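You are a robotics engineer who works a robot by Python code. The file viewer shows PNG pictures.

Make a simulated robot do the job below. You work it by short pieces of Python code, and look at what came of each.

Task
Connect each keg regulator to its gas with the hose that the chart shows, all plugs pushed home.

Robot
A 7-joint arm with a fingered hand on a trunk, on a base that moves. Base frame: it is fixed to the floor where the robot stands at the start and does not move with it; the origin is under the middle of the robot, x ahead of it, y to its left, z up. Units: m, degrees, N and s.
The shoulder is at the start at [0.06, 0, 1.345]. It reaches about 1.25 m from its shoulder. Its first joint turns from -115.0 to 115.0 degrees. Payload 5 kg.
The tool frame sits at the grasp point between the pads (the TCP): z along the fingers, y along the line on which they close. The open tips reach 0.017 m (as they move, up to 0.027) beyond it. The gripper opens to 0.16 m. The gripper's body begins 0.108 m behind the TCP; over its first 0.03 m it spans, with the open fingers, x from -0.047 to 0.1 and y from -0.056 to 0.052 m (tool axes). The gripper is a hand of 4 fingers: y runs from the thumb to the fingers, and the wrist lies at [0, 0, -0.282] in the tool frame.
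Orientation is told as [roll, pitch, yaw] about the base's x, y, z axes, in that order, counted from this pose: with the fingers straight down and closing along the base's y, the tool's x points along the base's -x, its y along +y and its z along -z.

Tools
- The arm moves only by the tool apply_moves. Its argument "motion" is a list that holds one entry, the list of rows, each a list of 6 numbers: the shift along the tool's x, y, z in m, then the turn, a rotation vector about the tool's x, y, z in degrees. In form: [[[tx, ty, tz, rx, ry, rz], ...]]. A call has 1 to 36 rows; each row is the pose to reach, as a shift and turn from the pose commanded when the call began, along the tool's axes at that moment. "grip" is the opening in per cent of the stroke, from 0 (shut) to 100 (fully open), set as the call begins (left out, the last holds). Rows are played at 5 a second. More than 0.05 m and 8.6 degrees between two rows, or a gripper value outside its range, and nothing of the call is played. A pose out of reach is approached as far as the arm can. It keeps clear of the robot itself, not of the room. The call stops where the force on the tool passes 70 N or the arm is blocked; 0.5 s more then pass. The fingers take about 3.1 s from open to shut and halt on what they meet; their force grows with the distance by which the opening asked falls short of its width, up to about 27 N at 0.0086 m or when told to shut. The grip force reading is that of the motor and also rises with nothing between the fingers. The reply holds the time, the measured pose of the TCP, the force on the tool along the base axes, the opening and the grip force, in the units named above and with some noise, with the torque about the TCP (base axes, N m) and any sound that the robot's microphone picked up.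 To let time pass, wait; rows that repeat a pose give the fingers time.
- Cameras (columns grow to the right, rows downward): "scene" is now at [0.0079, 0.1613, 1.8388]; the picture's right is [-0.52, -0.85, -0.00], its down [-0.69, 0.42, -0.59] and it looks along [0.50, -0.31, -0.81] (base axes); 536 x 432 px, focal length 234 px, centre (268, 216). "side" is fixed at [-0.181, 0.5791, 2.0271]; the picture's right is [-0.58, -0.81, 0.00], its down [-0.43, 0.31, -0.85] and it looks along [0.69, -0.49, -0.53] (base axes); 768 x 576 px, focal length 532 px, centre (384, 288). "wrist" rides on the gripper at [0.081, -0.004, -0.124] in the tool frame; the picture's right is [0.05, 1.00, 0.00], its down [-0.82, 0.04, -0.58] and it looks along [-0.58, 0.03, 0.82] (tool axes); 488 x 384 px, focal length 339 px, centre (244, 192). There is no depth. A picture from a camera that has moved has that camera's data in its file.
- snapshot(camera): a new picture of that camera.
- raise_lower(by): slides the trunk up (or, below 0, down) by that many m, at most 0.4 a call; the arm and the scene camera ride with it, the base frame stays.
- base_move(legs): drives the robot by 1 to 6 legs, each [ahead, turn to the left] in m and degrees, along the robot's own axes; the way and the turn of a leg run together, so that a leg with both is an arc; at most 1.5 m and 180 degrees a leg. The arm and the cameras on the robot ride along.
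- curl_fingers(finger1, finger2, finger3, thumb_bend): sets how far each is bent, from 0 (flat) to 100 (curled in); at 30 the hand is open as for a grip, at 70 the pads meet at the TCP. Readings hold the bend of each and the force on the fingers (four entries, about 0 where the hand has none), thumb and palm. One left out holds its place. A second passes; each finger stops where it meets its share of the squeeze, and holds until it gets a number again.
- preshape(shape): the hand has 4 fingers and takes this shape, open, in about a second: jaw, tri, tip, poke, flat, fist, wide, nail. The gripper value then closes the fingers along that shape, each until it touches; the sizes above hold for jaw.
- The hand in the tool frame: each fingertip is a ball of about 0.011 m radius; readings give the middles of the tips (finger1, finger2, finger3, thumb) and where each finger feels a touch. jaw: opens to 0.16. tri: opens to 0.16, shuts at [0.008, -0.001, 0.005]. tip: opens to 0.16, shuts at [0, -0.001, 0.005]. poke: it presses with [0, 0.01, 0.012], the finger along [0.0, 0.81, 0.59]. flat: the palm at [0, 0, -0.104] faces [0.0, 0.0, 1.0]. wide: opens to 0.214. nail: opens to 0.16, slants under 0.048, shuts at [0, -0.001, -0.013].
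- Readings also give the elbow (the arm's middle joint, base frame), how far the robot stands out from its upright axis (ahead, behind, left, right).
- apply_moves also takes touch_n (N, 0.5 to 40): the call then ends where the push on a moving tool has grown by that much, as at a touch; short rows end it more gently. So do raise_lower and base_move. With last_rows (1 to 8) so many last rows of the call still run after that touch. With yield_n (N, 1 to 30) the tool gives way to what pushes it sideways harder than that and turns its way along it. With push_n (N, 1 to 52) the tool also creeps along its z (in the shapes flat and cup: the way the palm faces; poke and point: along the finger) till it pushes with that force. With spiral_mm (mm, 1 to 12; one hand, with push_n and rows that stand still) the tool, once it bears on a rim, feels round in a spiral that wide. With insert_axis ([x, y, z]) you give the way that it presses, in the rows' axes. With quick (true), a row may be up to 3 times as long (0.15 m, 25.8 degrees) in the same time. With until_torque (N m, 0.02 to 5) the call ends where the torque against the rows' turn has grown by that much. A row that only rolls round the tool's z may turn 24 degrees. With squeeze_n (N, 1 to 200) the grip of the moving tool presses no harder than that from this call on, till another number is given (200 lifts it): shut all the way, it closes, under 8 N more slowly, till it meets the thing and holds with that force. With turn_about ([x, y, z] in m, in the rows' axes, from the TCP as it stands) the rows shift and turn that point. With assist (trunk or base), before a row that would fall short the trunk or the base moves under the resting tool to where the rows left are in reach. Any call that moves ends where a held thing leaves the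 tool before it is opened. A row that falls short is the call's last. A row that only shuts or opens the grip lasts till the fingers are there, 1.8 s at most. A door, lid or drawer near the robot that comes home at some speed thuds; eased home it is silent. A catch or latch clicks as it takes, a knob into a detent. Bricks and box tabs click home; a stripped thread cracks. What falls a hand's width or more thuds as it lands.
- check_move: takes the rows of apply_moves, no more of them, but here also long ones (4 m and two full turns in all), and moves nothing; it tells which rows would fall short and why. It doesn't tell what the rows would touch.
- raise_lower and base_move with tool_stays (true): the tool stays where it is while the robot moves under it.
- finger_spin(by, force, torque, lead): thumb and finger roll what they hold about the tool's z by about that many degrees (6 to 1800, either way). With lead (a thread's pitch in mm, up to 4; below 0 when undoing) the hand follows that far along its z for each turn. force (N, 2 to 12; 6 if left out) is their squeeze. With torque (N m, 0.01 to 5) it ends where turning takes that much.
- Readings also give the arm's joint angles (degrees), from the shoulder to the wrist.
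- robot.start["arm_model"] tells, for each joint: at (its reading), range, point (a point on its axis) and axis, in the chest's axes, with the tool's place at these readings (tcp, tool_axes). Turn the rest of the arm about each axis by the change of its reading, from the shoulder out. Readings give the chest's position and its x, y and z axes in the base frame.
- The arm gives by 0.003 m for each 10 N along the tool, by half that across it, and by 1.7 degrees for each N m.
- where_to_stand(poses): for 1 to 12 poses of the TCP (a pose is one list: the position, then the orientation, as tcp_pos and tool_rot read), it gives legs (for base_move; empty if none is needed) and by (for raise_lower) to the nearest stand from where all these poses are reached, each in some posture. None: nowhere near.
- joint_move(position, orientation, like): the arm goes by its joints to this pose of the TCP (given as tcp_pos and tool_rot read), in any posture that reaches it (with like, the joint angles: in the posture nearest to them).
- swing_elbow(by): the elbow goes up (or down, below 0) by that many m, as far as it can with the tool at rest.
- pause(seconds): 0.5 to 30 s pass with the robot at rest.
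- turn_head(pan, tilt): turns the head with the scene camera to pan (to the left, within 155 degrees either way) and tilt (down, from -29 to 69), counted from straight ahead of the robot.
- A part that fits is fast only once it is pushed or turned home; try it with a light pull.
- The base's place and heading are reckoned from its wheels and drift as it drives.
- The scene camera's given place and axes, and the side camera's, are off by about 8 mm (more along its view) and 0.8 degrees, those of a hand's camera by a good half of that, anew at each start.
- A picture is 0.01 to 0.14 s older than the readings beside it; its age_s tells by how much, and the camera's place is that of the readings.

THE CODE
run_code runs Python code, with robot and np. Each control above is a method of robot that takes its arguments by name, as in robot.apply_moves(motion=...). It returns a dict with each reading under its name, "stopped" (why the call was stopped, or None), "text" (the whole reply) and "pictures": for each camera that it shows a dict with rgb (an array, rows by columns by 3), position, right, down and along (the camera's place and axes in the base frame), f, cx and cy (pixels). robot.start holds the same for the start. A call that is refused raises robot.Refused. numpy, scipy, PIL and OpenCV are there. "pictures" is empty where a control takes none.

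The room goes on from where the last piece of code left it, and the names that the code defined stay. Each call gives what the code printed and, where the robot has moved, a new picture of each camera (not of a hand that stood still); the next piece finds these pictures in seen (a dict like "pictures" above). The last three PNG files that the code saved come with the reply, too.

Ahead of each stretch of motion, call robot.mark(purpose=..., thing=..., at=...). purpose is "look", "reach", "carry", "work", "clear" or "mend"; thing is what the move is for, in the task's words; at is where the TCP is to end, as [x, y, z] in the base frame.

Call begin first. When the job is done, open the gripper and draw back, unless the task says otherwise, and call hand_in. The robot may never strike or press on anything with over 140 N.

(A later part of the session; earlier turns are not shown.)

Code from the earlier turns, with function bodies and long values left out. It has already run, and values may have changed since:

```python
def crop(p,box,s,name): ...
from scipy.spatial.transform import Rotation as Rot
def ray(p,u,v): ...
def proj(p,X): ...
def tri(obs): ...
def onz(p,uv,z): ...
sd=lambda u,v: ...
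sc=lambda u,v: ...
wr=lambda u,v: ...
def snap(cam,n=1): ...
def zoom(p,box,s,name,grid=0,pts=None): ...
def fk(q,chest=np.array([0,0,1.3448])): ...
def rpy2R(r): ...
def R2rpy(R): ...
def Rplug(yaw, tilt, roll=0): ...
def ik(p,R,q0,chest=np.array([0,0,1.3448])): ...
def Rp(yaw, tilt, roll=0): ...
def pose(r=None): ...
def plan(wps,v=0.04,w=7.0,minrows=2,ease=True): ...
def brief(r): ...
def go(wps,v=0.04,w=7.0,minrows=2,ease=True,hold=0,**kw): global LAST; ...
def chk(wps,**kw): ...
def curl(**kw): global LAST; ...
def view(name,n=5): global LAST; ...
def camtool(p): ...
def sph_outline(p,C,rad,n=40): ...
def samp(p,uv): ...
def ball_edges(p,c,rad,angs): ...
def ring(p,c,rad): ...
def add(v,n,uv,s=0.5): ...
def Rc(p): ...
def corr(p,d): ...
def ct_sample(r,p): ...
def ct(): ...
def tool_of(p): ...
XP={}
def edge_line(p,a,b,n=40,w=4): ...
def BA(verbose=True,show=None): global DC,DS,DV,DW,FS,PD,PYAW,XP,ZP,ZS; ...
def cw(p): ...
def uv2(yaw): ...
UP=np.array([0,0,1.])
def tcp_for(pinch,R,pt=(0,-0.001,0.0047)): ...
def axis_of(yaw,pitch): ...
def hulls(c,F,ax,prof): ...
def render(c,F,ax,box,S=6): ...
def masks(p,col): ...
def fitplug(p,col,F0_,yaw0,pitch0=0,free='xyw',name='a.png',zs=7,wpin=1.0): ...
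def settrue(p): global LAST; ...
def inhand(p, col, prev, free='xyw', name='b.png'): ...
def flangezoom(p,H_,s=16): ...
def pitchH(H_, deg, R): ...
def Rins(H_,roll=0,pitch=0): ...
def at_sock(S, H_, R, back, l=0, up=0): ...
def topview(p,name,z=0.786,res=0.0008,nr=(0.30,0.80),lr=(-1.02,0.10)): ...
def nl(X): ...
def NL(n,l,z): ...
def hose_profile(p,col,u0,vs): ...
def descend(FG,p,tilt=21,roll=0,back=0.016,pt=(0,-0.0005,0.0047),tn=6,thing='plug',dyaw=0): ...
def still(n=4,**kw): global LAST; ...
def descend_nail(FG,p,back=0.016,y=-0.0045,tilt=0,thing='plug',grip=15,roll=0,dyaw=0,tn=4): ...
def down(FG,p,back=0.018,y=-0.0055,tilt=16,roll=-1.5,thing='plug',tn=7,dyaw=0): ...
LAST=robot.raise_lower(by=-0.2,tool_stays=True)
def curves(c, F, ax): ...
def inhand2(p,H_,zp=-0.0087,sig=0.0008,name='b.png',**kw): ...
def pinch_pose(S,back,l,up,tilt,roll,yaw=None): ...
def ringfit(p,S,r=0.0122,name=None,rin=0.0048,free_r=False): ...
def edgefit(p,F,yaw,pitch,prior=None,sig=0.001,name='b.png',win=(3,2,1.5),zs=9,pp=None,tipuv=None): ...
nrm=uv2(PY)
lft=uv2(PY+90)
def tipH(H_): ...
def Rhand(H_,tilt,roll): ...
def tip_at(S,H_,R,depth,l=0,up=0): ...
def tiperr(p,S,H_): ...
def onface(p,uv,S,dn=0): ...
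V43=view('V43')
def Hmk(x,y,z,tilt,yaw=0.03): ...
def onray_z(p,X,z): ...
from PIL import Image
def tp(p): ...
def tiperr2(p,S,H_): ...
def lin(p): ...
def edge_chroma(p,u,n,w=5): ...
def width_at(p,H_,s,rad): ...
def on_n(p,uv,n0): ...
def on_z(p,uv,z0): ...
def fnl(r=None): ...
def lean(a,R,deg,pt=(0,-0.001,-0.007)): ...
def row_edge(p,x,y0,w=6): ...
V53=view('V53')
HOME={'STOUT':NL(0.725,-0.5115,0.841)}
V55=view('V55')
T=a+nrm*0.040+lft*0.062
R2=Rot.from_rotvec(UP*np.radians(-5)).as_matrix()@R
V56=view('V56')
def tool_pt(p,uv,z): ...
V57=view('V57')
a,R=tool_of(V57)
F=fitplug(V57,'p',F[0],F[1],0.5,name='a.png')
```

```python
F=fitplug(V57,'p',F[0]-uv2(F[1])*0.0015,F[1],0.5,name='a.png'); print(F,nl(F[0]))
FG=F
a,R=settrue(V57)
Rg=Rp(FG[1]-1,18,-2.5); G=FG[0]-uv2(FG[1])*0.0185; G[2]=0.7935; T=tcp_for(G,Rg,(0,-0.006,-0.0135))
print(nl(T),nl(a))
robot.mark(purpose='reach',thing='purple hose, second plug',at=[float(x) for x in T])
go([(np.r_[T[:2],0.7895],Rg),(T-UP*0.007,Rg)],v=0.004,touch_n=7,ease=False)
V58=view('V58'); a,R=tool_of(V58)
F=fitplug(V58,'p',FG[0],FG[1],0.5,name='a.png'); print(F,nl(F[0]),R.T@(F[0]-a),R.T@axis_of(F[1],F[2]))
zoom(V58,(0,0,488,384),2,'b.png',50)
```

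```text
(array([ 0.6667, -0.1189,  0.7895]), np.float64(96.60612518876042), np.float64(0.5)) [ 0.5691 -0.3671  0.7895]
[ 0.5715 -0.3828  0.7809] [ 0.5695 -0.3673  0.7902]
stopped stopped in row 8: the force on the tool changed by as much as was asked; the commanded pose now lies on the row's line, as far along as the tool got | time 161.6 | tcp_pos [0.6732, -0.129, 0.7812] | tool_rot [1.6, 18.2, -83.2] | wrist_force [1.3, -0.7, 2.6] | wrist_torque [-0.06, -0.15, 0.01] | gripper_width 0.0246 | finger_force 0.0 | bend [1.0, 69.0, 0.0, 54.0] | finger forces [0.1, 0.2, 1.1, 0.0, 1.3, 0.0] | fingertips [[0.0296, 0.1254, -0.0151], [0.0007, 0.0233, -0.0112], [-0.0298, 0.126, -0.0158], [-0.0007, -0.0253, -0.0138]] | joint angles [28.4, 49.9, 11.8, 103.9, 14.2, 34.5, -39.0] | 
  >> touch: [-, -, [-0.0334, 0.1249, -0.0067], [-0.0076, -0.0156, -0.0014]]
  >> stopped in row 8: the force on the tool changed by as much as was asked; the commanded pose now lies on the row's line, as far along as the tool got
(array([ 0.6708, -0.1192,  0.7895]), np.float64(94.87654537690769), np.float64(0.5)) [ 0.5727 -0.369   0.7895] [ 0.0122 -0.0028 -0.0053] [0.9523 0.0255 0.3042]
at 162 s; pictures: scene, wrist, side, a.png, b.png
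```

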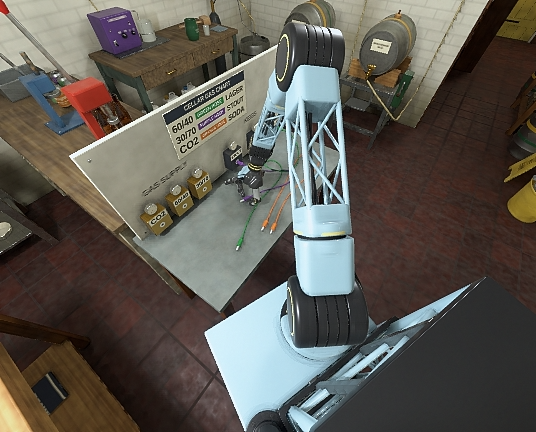

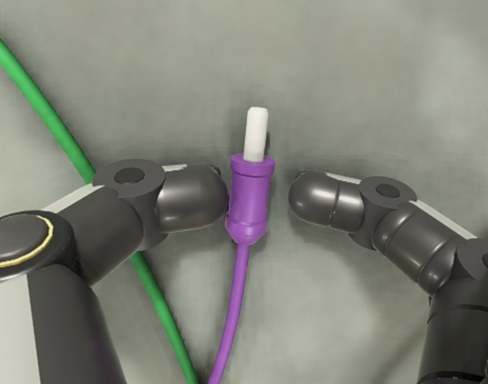

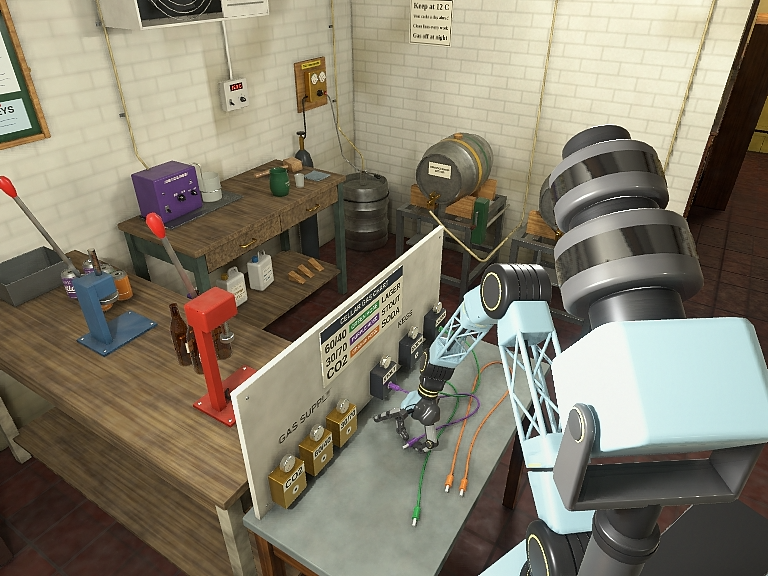

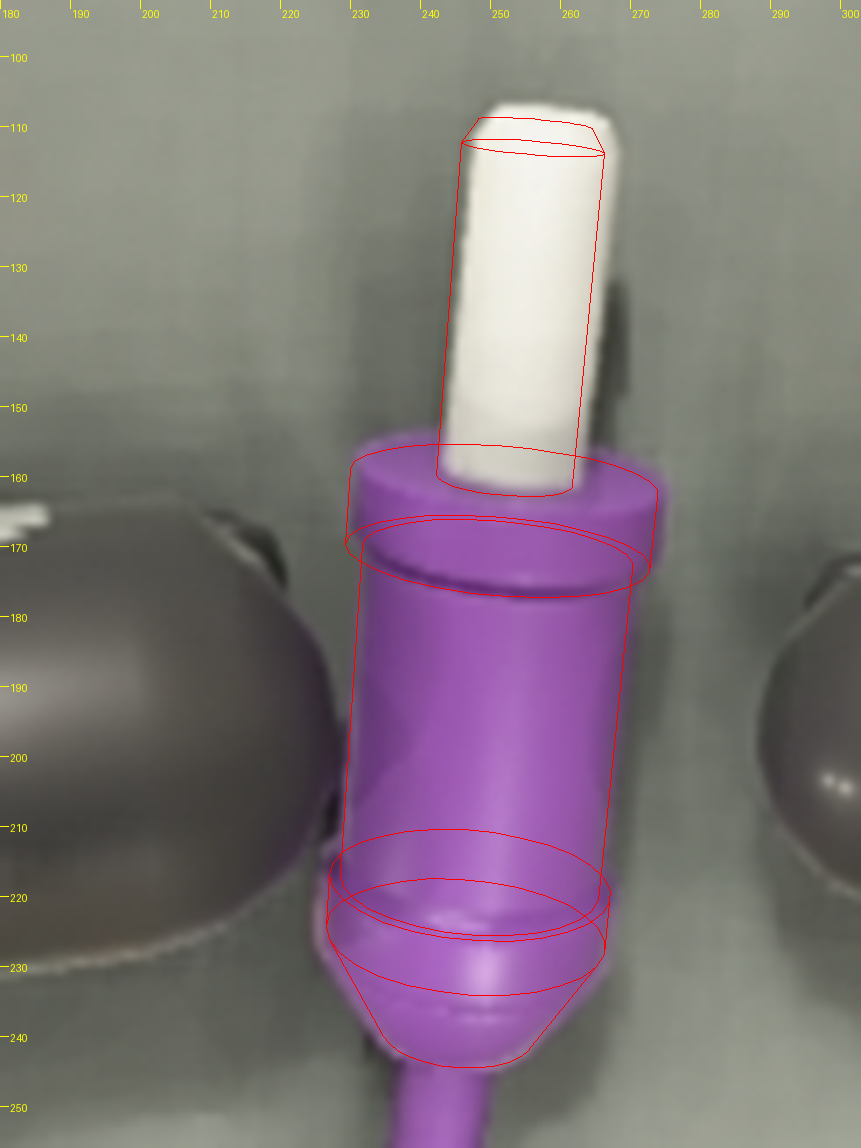

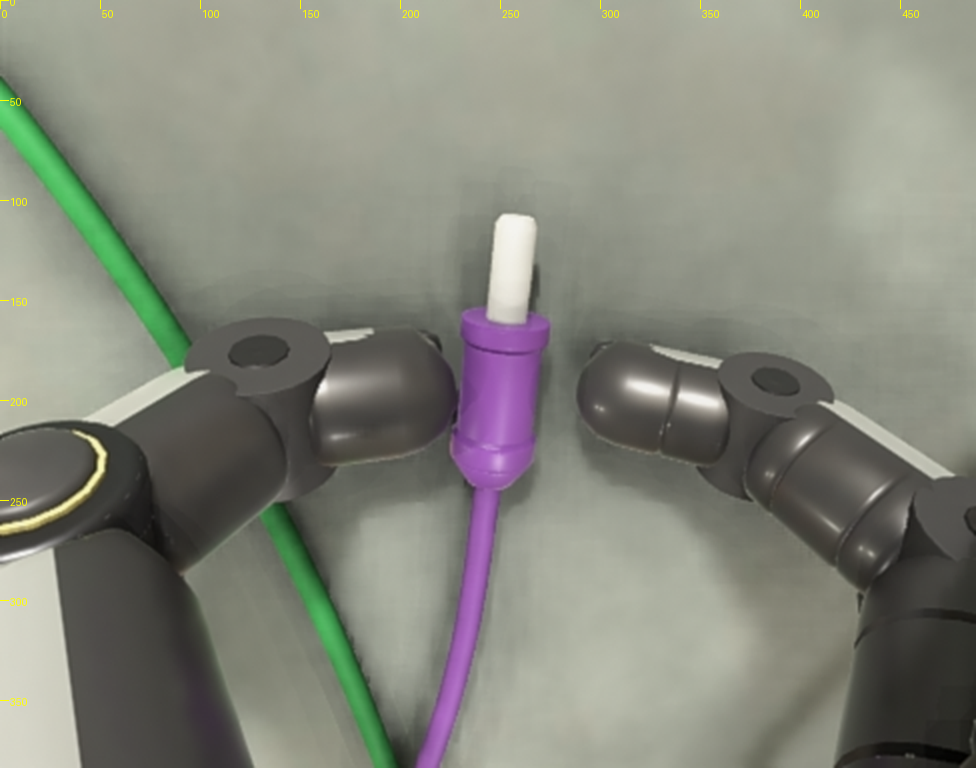

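```python
a,R=settrue(V58)
s=-uv2(FG[1])*0.004+uv2(FG[1]+90)*0.001
R2=Rot.from_rotvec(uv2(FG[1])*np.radians(-0.8)).as_matrix()@R
print(R2rpy(R2))
go([(a+s*0.5+UP*0.0015,R2),(a+s+UP*0.0003,R2)],v=0.003,ease=False)
still(7,grip=0,push_n=3)
V59=view('V59')
H59=inhand2(V59,Hmk(0.016,-0.0008,-0.0038,16.5),zp=None,name='a.png')
zoom(V59,(150,60,360,300),4,'b.png',20)
```

```text
[  2.519   18.1618 -82.8923]
stopped None | time 162.5 | tcp_pos [0.6734, -0.1307, 0.7815] | tool_rot [1.8, 18.3, -83.2] | wrist_force [0.8, 1.5, 4.6] | wrist_torque [-0.04, -0.14, 0.01] | gripper_width 0.0244 | finger_force 0.1 | bend [1.0, 69.0, 1.0, 55.0] | finger forces [0.0, 0.0, 1.2, 0.1, 2.0, 0.0] | fingertips [[0.0296, 0.1254, -0.0151], [0.0007, 0.0233, -0.0112], [-0.0296, 0.1248, -0.0146], [-0.0007, -0.0253, -0.0138]] | joint angles [28.8, 49.9, 11.9, 103.8, 14.1, 34.7, -39.3] | 
  >> touch: [-, -, [-0.0327, 0.1243, -0.0058], [-0.0081, -0.0157, -0.0017]]
stopped None | time 165.0 | tcp_pos [0.6749, -0.1329, 0.7813] | tool_rot [2.8, 18.2, -82.6] | wrist_force [1.1, -1.0, 4.3] | wrist_torque [-0.09, -0.51, -0.01] | gripper_width 0.0109 | finger_force 27.7 | bend [27.0, 73.0, 5.0, 57.0] | finger forces [0.0, 21.8, 3.9, 0.0, 20.4, 0.0] | fingertips [[0.0293, 0.095, 0.0034], [0.0002, 0.0138, -0.0126], [-0.0297, 0.121, -0.0119], [0.0003, -0.0193, -0.0157]] | joint angles [29.4, 49.8, 12.4, 104.3, 14.4, 33.6, -40.1] | 
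  >> mean force: [1.61, -0.13, 3.67]
  >> touch: [-, [-0.0003, 0.007, -0.0114], [-0.0332, 0.12, -0.0031], [-0.0011, -0.0098, -0.012]]
edgefit [ 0.6731 -0.1199  0.7914] [94.3  3.7] sd [0.09 0.09 0.52 0.25 0.4 ] rms 0.75 n 44
  in hand [ 0.016  -0.0004 -0.0053] [0.9671 0.0406 0.251 ] tilt 14.5 at pinch [ 0.     -0.001  -0.0095] tip [ 0.0356  0.0004 -0.0002]
at 165 s; pictures: scene, wrist, side, a.png, b.png
```

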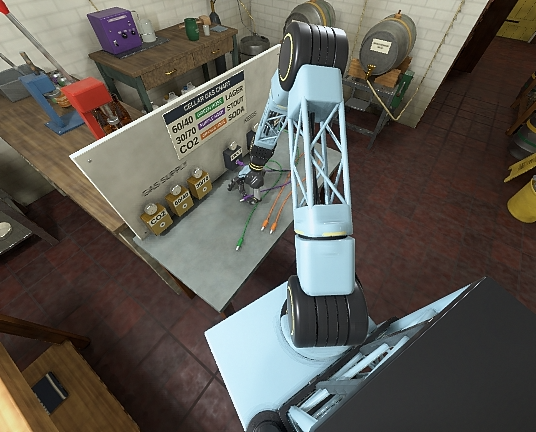

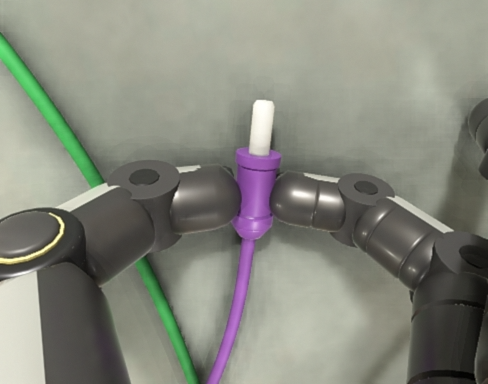

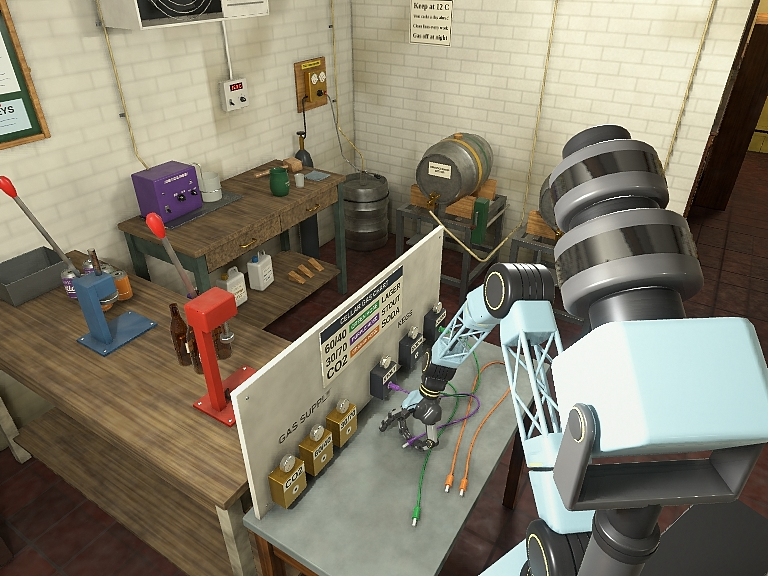

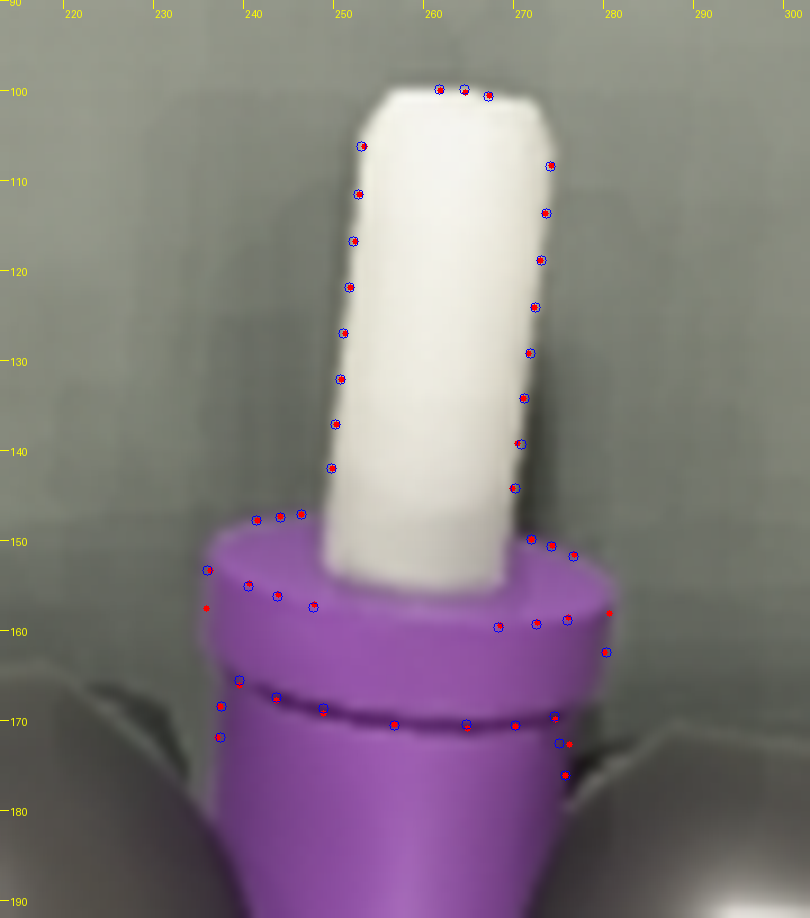

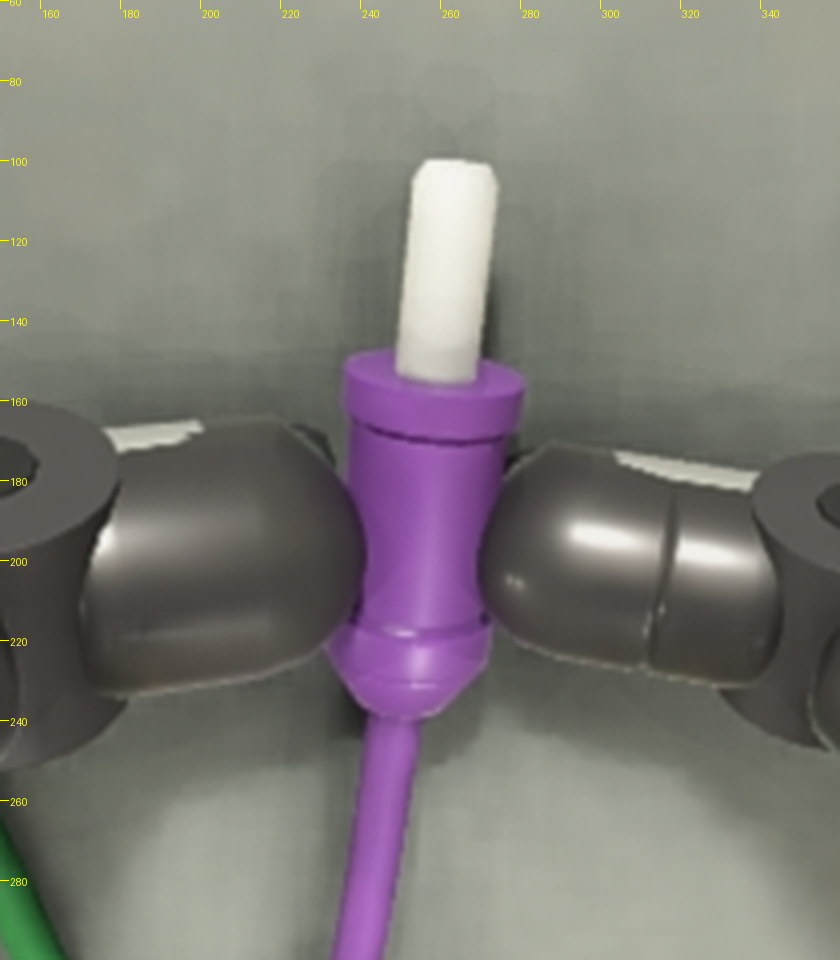

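```python
a,R=settrue(V59)
SS=np.array(XP['3070']); SS[2]=0.841; print(nl(SS),nl(a))
wv=pinch_pose(SS,0.067,0,0.008,30,-15)
wps=[(a+UP*0.022,R),(NL(0.578,-0.355,0.83),Rp(80,20,-5)),(NL(0.60,-0.305,0.842),Rp(45,25,-11)),wv]
chk(wps,v=0.012,w=4)
robot.mark(purpose='carry',thing='purple hose, second plug',at=[float(x) for x in wv[0]])
go(wps,v=0.012,w=4)
V60=view('V60')
zoom(V60,(120,0,400,280),4,'a.png',20)
```

```text
[ 0.7237 -0.2816  0.841 ] [ 0.5717 -0.3837  0.7814]
every row is in reach
fingertips at the last pose, as now bent (base frame): [[0.779, -0.078, 0.875], [0.716, -0.019, 0.856], [0.734, -0.128, 0.867], [0.703, 0.011, 0.849]]
stopped None | time 170.1 | tcp_pos [0.718, -0.0078, 0.8417] | tool_rot [16.4, 28.3, -149.3] | wrist_force [-0.7, -0.4, 0.3] | wrist_torque [0.0, 0.02, 0.03] | gripper_width 0.0109 | finger_force 12.6 | bend [27.0, 73.0, 27.0, 57.0] | finger forces [0.0, 9.2, 0.0, 0.0, 8.0, 0.0] | fingertips [[0.0305, 0.0939, 0.0047], [0.0, 0.0145, -0.0118], [-0.0295, 0.095, 0.0054], [0.0003, -0.0193, -0.0157]] | joint angles [36.4, 48.0, 42.6, 126.4, 49.8, -31.1, -3.2] | 
  >> touch: [-, [0.0004, 0.0061, -0.0109], -, [0.0005, -0.0099, -0.0105]]
at 170 s; pictures: scene, wrist, side, a.png
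```

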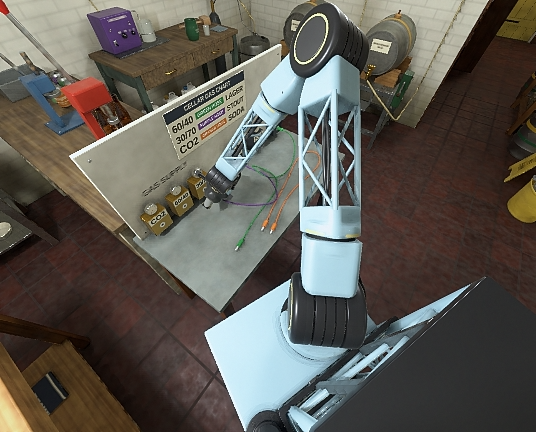

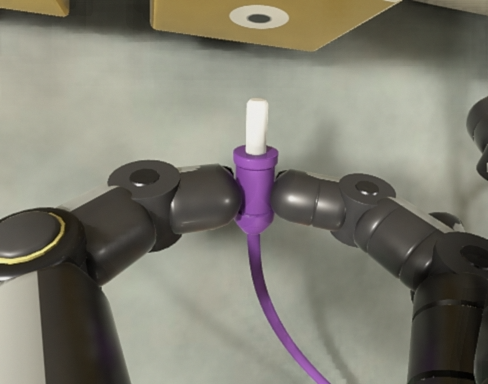

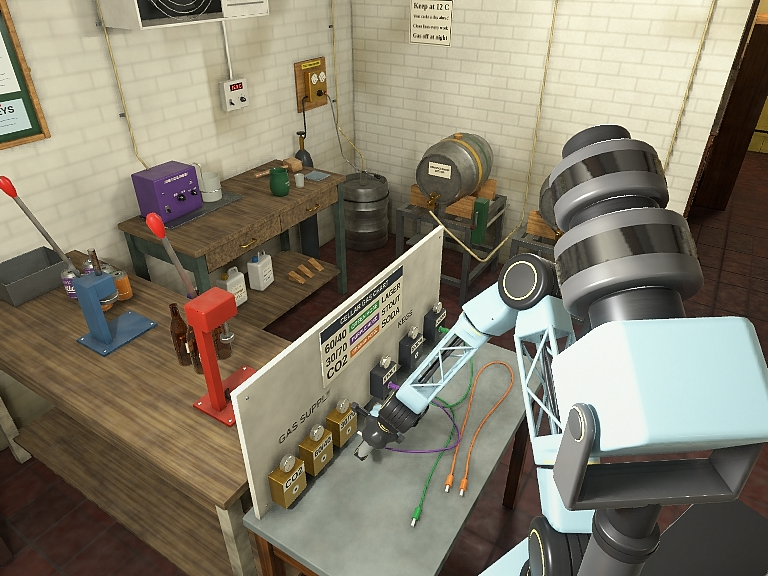

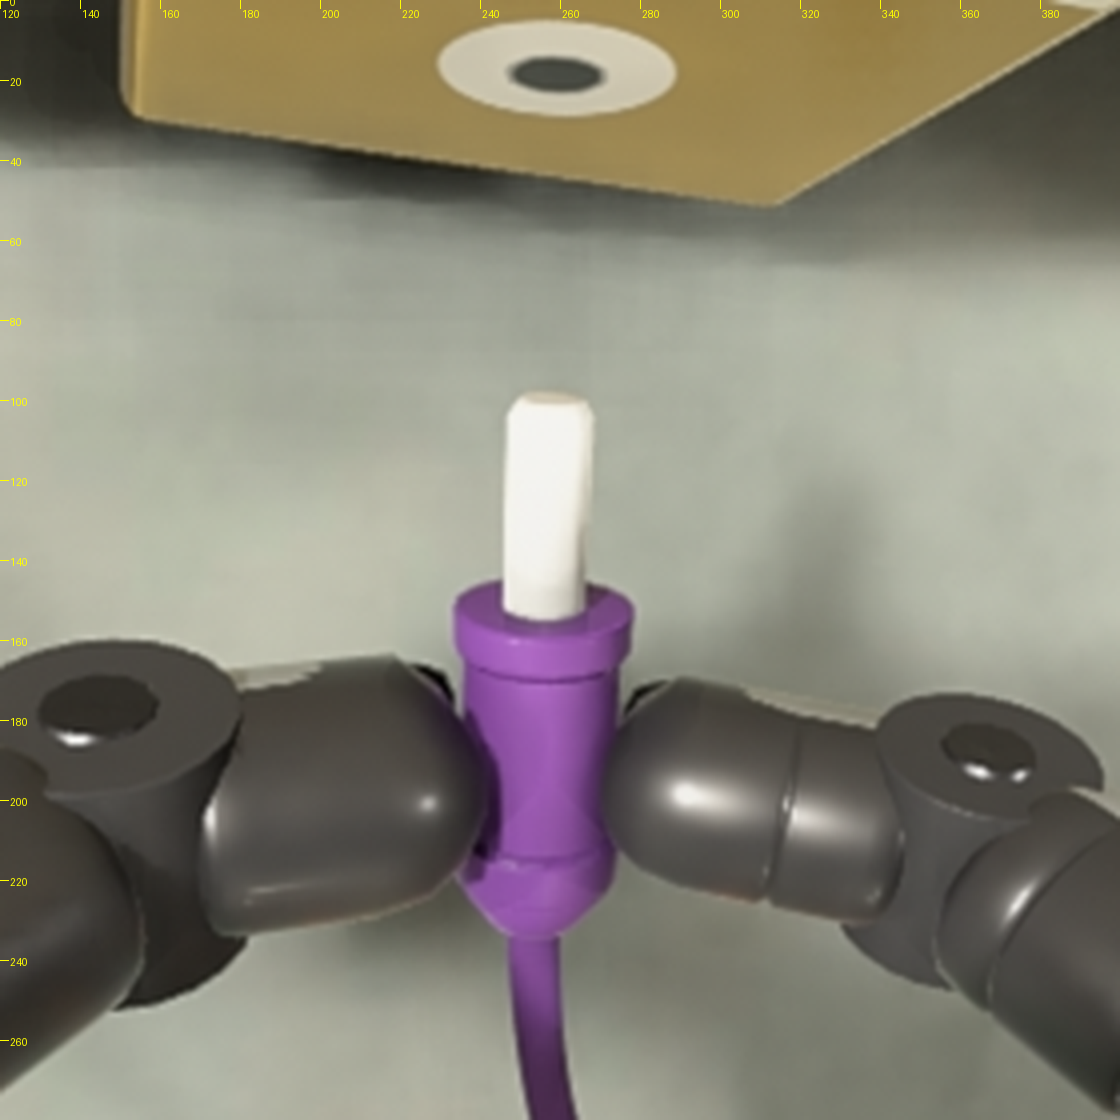

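```python
S1=ringfit(V60,SS,0.0125); print(nl(S1),nl(V60['tcp']),nl(tool_of(V60)[0]))
S43=ringfit(V43,HOME['STOUT'],0.0125); print(nl(S43),nl(V43['tcp']),nl(tool_of(V43)[0]))
Hs=Hmk(0.0158,-0.0012,-0.0042,13.5,0)
Ha=inhand2(V60,Hs,zp=None,name='b.png')
Hb=inhand2(V60,Hs,zp=-0.0078,sig=0.0004,name='c.png')
print([np.round(x,2) for x in width_at(V60,Hb,-0.0022,0.009)],[np.round(x,2) for x in width_at(V59,H59,-0.0022,0.009)])
bx=(222,92,288,245)
ims=[zoom(v,bx,6,None,10) for v in (V59,V60,V43)]
W=Image.new('RGB',(sum(i.width for i in ims),ims[0].height)); x=0
for i in ims: W.paste(i,(x,0)); x+=i.width
W.save('a.png')
```

```text
ring [0.7687 0.0207 0.8523] n 12 rms 1.95
[ 0.717  -0.2777  0.8523] [ 0.6593 -0.2844  0.8417] [ 0.6602 -0.2833  0.8415]
ring [ 0.8676 -0.1908  0.8404] n 24 rms 0.22
[ 0.7266 -0.511   0.8404] [ 0.6539 -0.5131  0.8399] [ 0.6562 -0.513   0.8399]
edgefit [0.7278 0.0013 0.849 ] [29.9 19.2] sd [0.13 0.31 1.19 0.37 0.5 ] rms 1.5 n 44
  in hand [ 0.0142 -0.0015 -0.0013] [ 0.9871 -0.0322  0.1566] tilt 9.0 at pinch [ 0.     -0.001  -0.0036] tip [ 0.0343 -0.0021  0.0019]
edgefit [0.7274 0.0025 0.8534] [29.5 18. ] sd [0.06 0.11 0.37 0.27 0.37] rms 0.67 n 41
  in hand [ 0.0165 -0.0016 -0.0052] [ 0.9834 -0.0324  0.1784] tilt 10.3 at pinch [ 0.     -0.001  -0.0082] tip [ 0.0365 -0.0022 -0.0016]
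[np.float64(44.55), array([44.52, 43.36]), array([-0.07,  0.04])] [np.float64(44.52), array([44.07, 44.28]), array([ 0.26, -0.71])]
at 170 s; pictures: b.png, c.png, a.png
```

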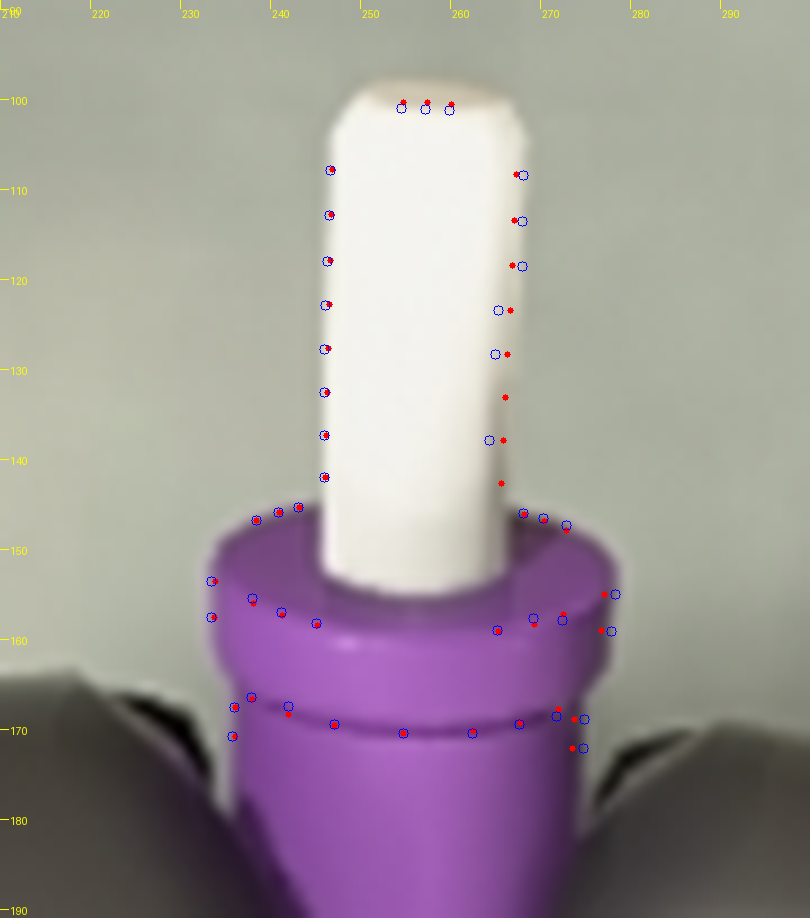

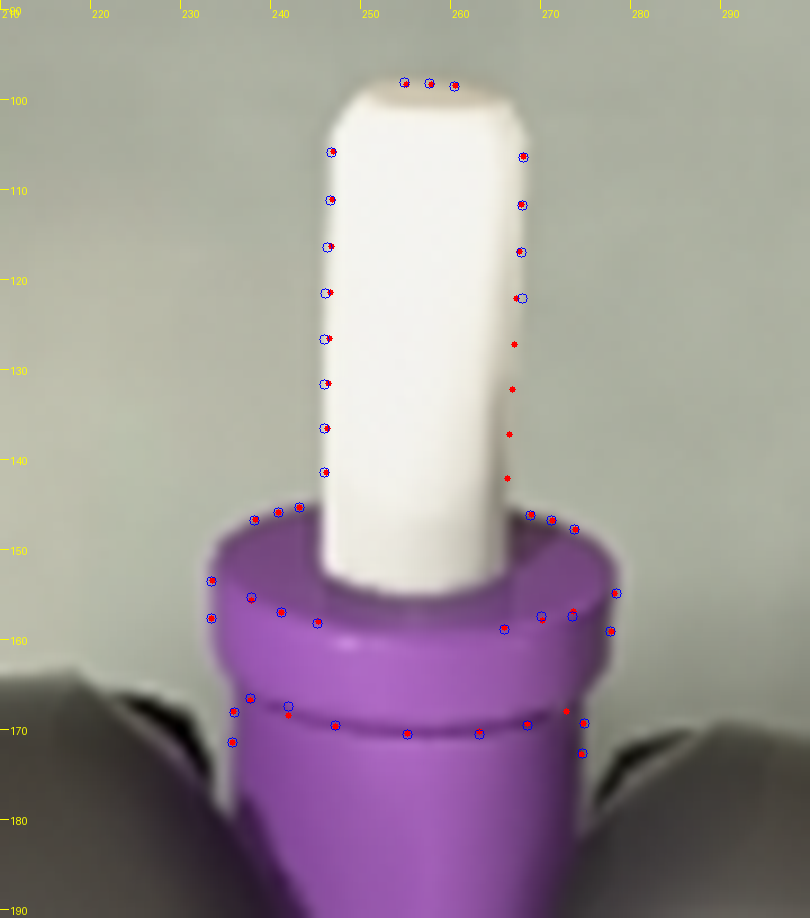

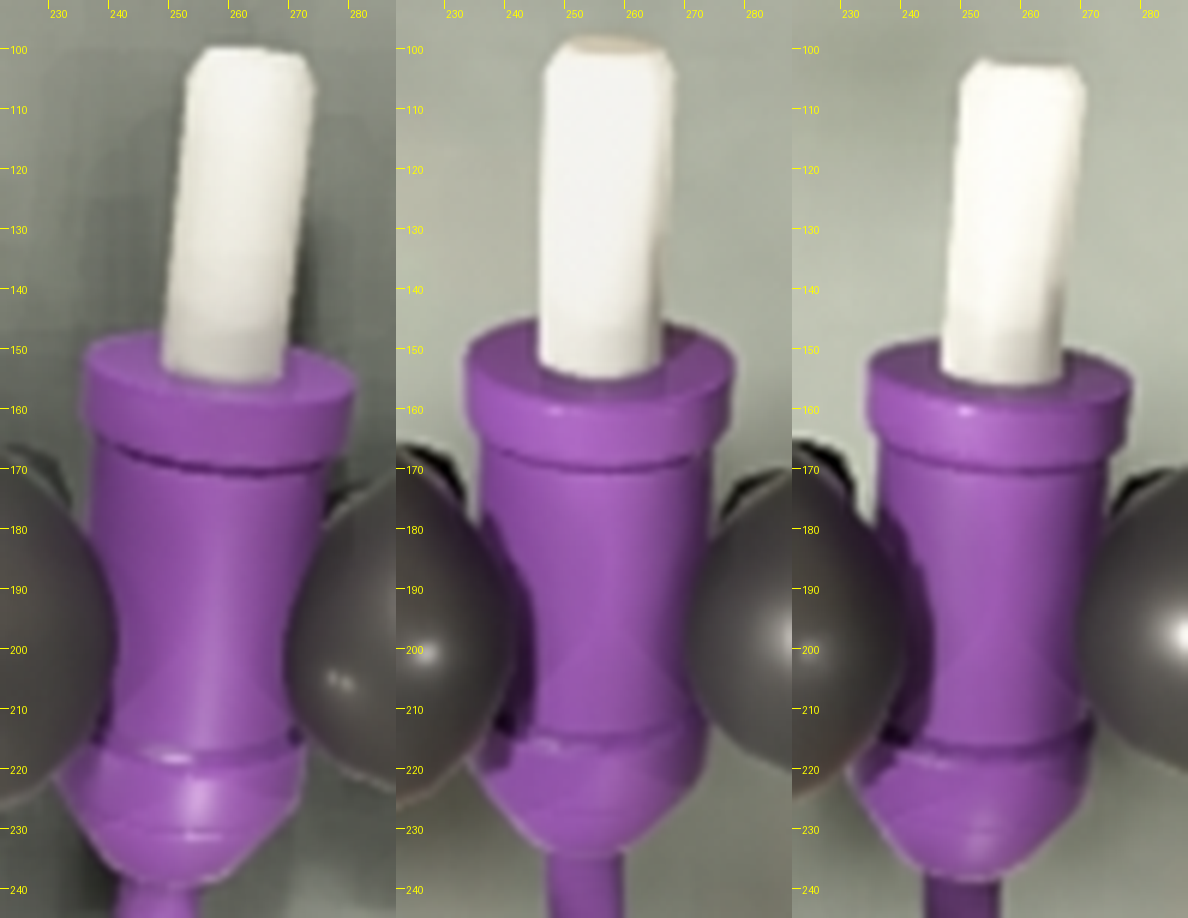

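```python
def ring_from(p,uv,z=0.8405):
    S0=NL(*on_z(p,uv,z)); S1=ringfit(p,S0,0.0125)
    S2=onray_z(p,S1,0.8405); off=tp(p)[0]-tool_of(p)[0]
    print('guess',nl(S0),'fit',nl(S1),'on z',nl(S2),'tcp frame',nl(S2+off)); return S2+off*np.array([1,1,0])
S2=ring_from(V60,(258.2,17.3))
print(ring_from(V43,(261.2,8.8)))
```

```text
ring [0.7797 0.0217 0.8404] n 36 rms 0.33
guess [ 0.7278 -0.2806  0.8405] fit [ 0.7276 -0.2811  0.8404] on z [ 0.7276 -0.2811  0.8405] tcp frame [ 0.727  -0.2819  0.8406]
ring [ 0.8676 -0.1908  0.8404] n 24 rms 0.23
guess [ 0.7266 -0.5109  0.8405] fit [ 0.7266 -0.511   0.8404] on z [ 0.7266 -0.511   0.8405] tcp frame [ 0.725  -0.5111  0.8405]
[ 0.8661 -0.1915  0.8405]
at 170 s; pictures: none, as the robot has not moved
```

```python
def settp(p):
    global LAST
    a,R=tp(p); LAST=dict(LAST); LAST['tcp_pos']=a; LAST['tool_rot']=R2rpy(R); return a,R
S3=S2.copy()
a,R=settp(V60)
Ri=Rhand(Hb,12.5,-15)
w1=tip_at(S3,Hb,Ri,-0.005,0,0.0)
chk([w1],v=0.008,w=3)
robot.mark(purpose='carry',thing='purple hose, second plug',at=[float(x) for x in w1[0]])
go([w1],v=0.008,w=3.5)
V61=view('V61')
Hc=inhand2(V61,Hb,zp=-0.0078,sig=0.0004,name='b.png')
d=tiperr2(V61,S3,Hc)
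zoom(V61,(120,0,400,280),4,'a.png',20)
```

```text
every row is in reach
fingertips at the last pose, as now bent (base frame): [[0.804, -0.071, 0.857], [0.745, -0.008, 0.845], [0.751, -0.095, 0.844], [0.733, 0.022, 0.839]]
stopped None | time 175.1 | tcp_pos [0.7437, 0.0046, 0.8309] | tool_rot [15.2, 12.0, -155.5] | wrist_force [0.1, -0.2, -0.6] | wrist_torque [0.01, -0.03, 0.04] | gripper_width 0.0087 | finger_force 13.0 | bend [27.0, 73.0, 27.0, 58.0] | finger forces [0.0, 11.1, 0.1, 0.0, 10.8, 0.1] | fingertips [[0.0305, 0.0939, 0.0047], [0.0001, 0.014, -0.0123], [-0.0295, 0.095, 0.0054], [-0.0002, -0.0184, -0.0136]] | joint angles [22.0, 47.2, 33.9, 112.6, 98.8, -33.1, -40.4] | 
  >> touch: [-, [-0.0011, 0.0074, -0.0089], -, [0.0013, -0.0098, -0.01]]
edgefit [0.7571 0.0138 0.8391] [25.4  4.8] sd [0.1  0.21 0.41 0.43 0.46] rms 1.04 n 25
  in hand [ 0.0174 -0.0022 -0.0058] [ 0.992  -0.048   0.1164] tilt 6.7 at pinch [ 0.     -0.0013 -0.0078] tip [ 0.0375 -0.0031 -0.0034]
tip n,l,z mm [-3.2  3.8  0.5] axis yaw,pitch 2.7 4.8
at 175 s; pictures: scene, wrist, side, b.png, a.png
```

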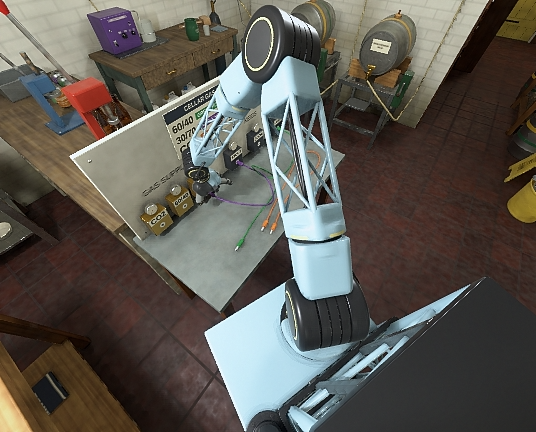

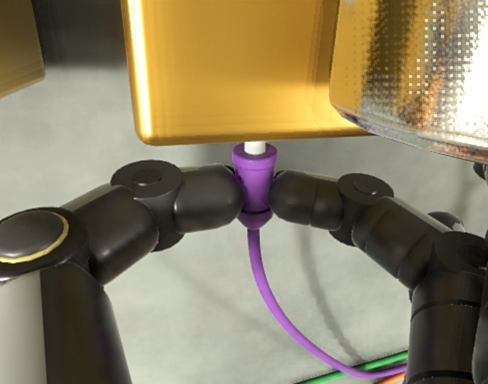

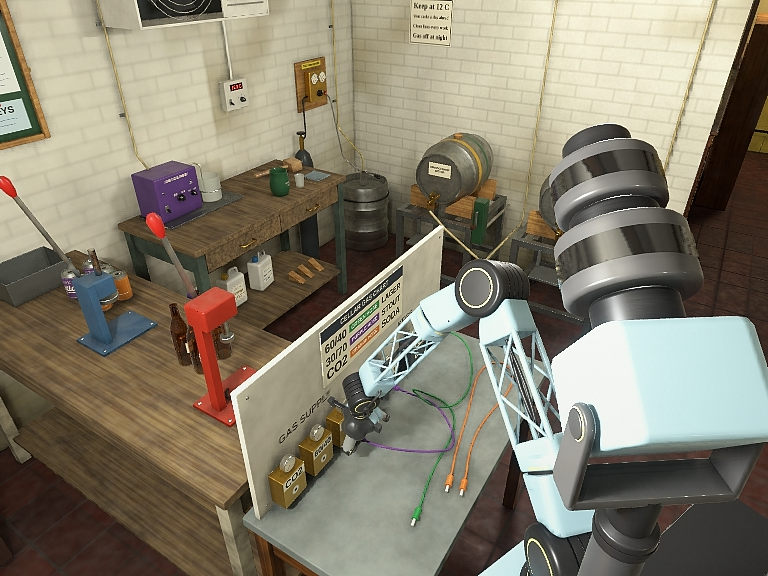

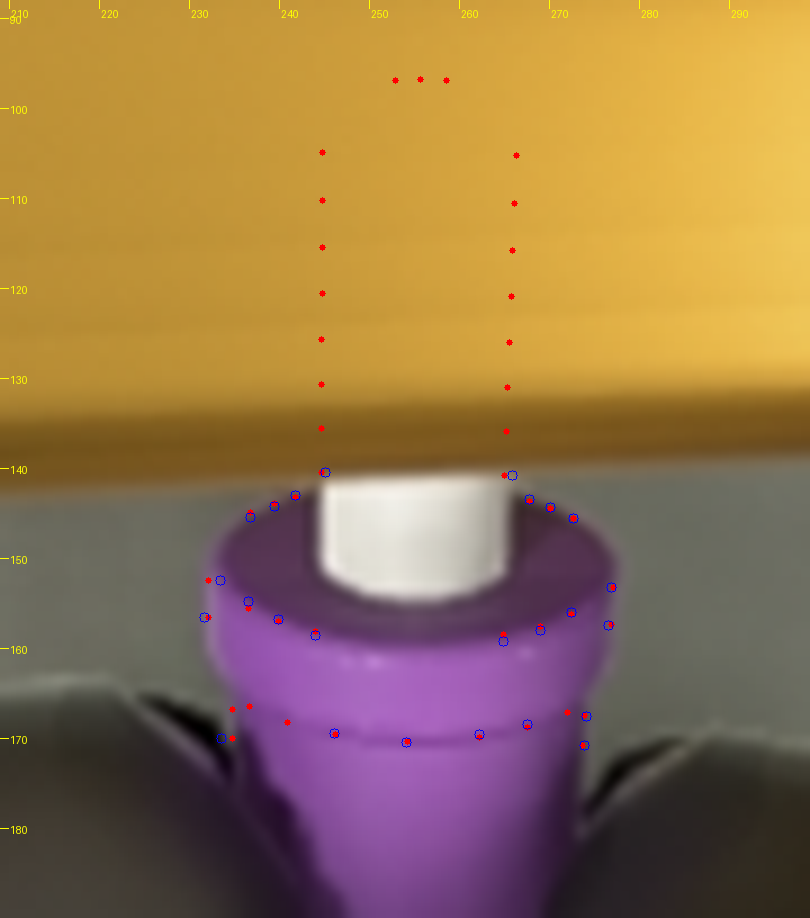

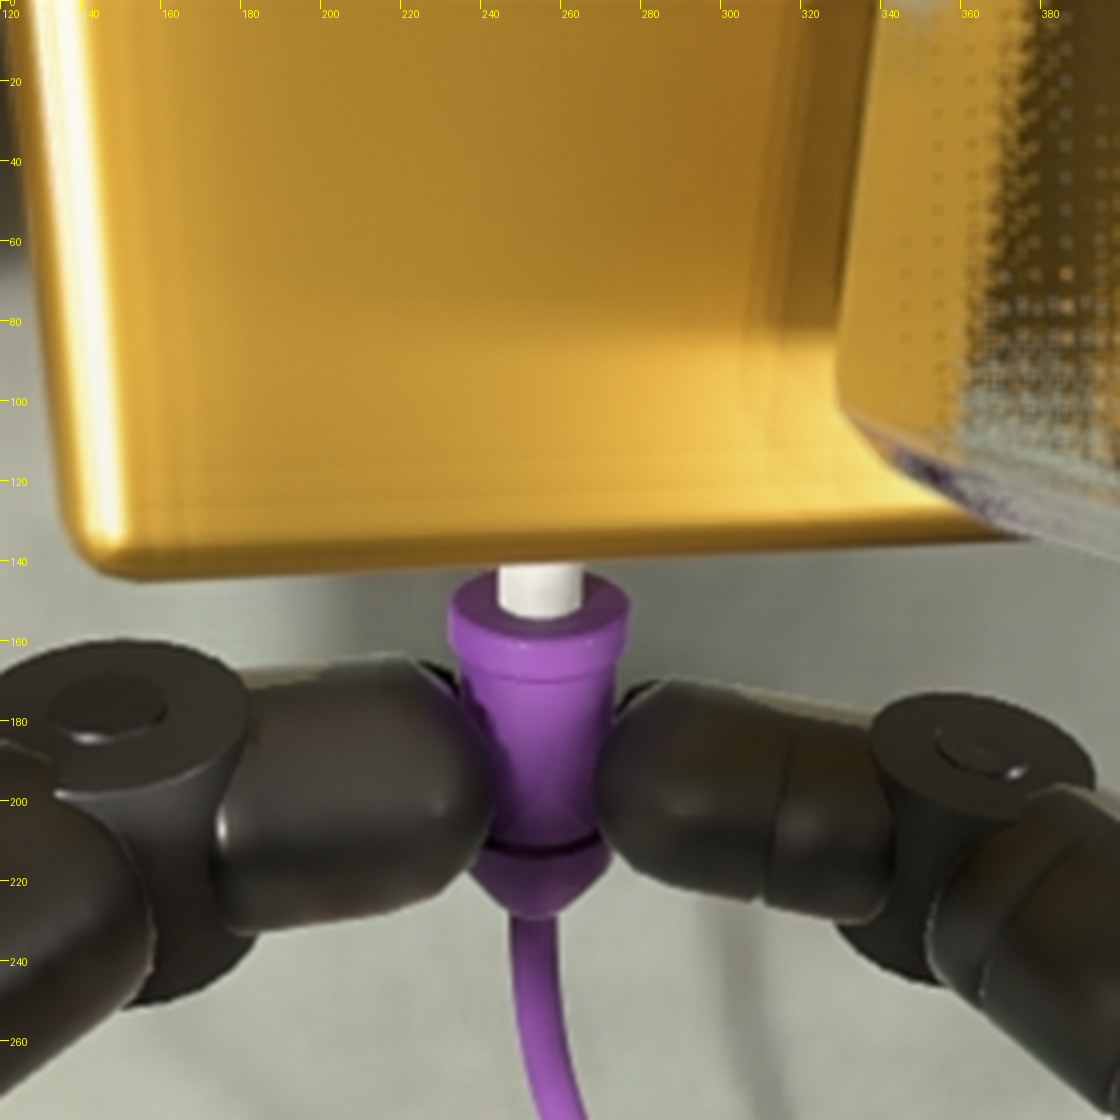

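```python
for zp in (-0.0078,-0.006,None):
    h=inhand2(V61,Hc,zp=zp,sig=0.0003,name=None); tiperr2(V61,S3,h); print([np.round(x,2) for x in width_at(V61,h,-0.0022,0.009)])
off=nl(tp(V61)[0])-nl(tool_of(V61)[0]); print(off, nl(V61['position'])-nl(S3))
for z in (0.9045,0.9075):
    print([(on_z(V61,uv,z)+off-nl(S3)).round(4) for uv in [(123.5,20),(133.5,110),(180,144.5),(300,139)]])
off=nl(tp(V53)[0])-nl(tool_of(V53)[0]); 
for z in (0.9045,0.9075):
    print([(on_z(V53,uv,z)+off-nl(ring_from(V43,(261.2,8.8)))).round(4) for uv in [(148.5,90),(149,170),(180,197.5),(300,196)]])
zoom(V61,(110,0,200,160),6,'a.png',10)
```

```text
edgefit [0.7571 0.0139 0.8392] [25.3  4.8] sd [0.09 0.17 0.33 0.43 0.46] rms 0.91 n 25
  in hand [ 0.0174 -0.0022 -0.0058] [ 0.992  -0.0457  0.1174] tilt 6.7 at pinch [ 0.     -0.0014 -0.0079] tip [ 0.0375 -0.0031 -0.0034]
tip n,l,z mm [-3.1  3.8  0.5] axis yaw,pitch 2.6 4.8
[np.float64(44.85), array([43.28, 44.92]), array([-0.15, -1.42])]
edgefit [0.7568 0.0131 0.8376] [25.6  5.5] sd [0.08 0.16 0.33 0.41 0.45] rms 1.04 n 26
  in hand [ 0.0165 -0.002  -0.0043] [ 0.9933 -0.0479  0.105 ] tilt 6.0 at pinch [ 0.     -0.0012 -0.0061] tip [ 0.0367 -0.003  -0.0022]
tip n,l,z mm [-3.7  3.3 -0.8] axis yaw,pitch 2.9 5.5
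[np.float64(44.28), array([43.28, 44.92]), array([-0.18, -0.82])]
edgefit [0.7573 0.0147 0.8408] [25.   4.2] sd [0.21 0.51 1.13 0.44 0.58] rms 1.03 n 26
  in hand [ 0.0183 -0.0024 -0.0074] [ 0.9908 -0.044   0.1282] tilt 7.4 at pinch [ 0.     -0.0016 -0.0098] tip [ 0.0384 -0.0033 -0.0048]
tip n,l,z mm [-2.5  4.4  2. ] axis yaw,pitch 2.3 4.2
[np.float64(45.47), array([43.28, 44.89]), array([-0.24, -1.95])]
[-0.      0.0005  0.0002] [0.0145 0.0366 0.123 ]
[array([0.0189, 0.0447, 0.0642]), array([0.0057, 0.0446, 0.0642]), array([-0.0005,  0.0374,  0.0642]), array([-0.0005,  0.0144,  0.0642])]
[array([0.0188, 0.0446, 0.0672]), array([0.0063, 0.0445, 0.0672]), array([0.0004, 0.0377, 0.0672]), array([0.0003, 0.0158, 0.0672])]
ring [ 0.8676 -0.1908  0.8404] n 24 rms 0.23
guess [ 0.7266 -0.5109  0.8405] fit [ 0.7266 -0.511   0.8404] on z [ 0.7266 -0.511   0.8405] tcp frame [ 0.725  -0.5111  0.8405]
ring [ 0.8676 -0.1908  0.8404] n 24 rms 0.23
guess [ 0.7266 -0.5109  0.8405] fit [ 0.7266 -0.511   0.8404] on z [ 0.7266 -0.511   0.8405] tcp frame [ 0.725  -0.5111  0.8405]
ring [ 0.8676 -0.1908  0.8404] n 24 rms 0.23
guess [ 0.7266 -0.5109  0.8405] fit [ 0.7266 -0.511   0.8404] on z [ 0.7266 -0.511   0.8405] tcp frame [ 0.725  -0.5111  0.8405]
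ring [ 0.8676 -0.1908  0.8404] n 24 rms 0.23
guess [ 0.7266 -0.5109  0.8405] fit [ 0.7266 -0.511   0.8404] on z [ 0.7266 -0.511   0.8405] tcp frame [ 0.725  -0.5111  0.8405]
[array([0.0218, 0.043 , 0.0638]), array([0.006 , 0.0429, 0.0638]), array([-0.    ,  0.0365,  0.0638]), array([0.0001, 0.0083, 0.0638])]
ring [ 0.8676 -0.1908  0.8404] n 24 rms 0.23
guess [ 0.7266 -0.5109  0.8405] fit [ 0.7266 -0.511   0.8404] on z [ 0.7266 -0.511   0.8405] tcp frame [ 0.725  -0.5111  0.8405]
ring [ 0.8676 -0.1908  0.8404] n 24 rms 0.23
guess [ 0.7266 -0.5109  0.8405] fit [ 0.7266 -0.511   0.8404] on z [ 0.7266 -0.511   0.8405] tcp frame [ 0.725  -0.5111  0.8405]
ring [ 0.8676 -0.1908  0.8404] n 24 rms 0.23
guess [ 0.7266 -0.5109  0.8405] fit [ 0.7266 -0.511   0.8404] on z [ 0.7266 -0.511   0.8405] tcp frame [ 0.725  -0.5111  0.8405]
ring [ 0.8676 -0.1908  0.8404] n 24 rms 0.23
guess [ 0.7266 -0.5109  0.8405] fit [ 0.7266 -0.511   0.8404] on z [ 0.7266 -0.511   0.8405] tcp frame [ 0.725  -0.5111  0.8405]
[array([0.0217, 0.043 , 0.0668]), array([0.0066, 0.043 , 0.0668]), array([0.0009, 0.0368, 0.0668]), array([0.0009, 0.0098, 0.0668])]
at 175 s; pictures: a.png
```

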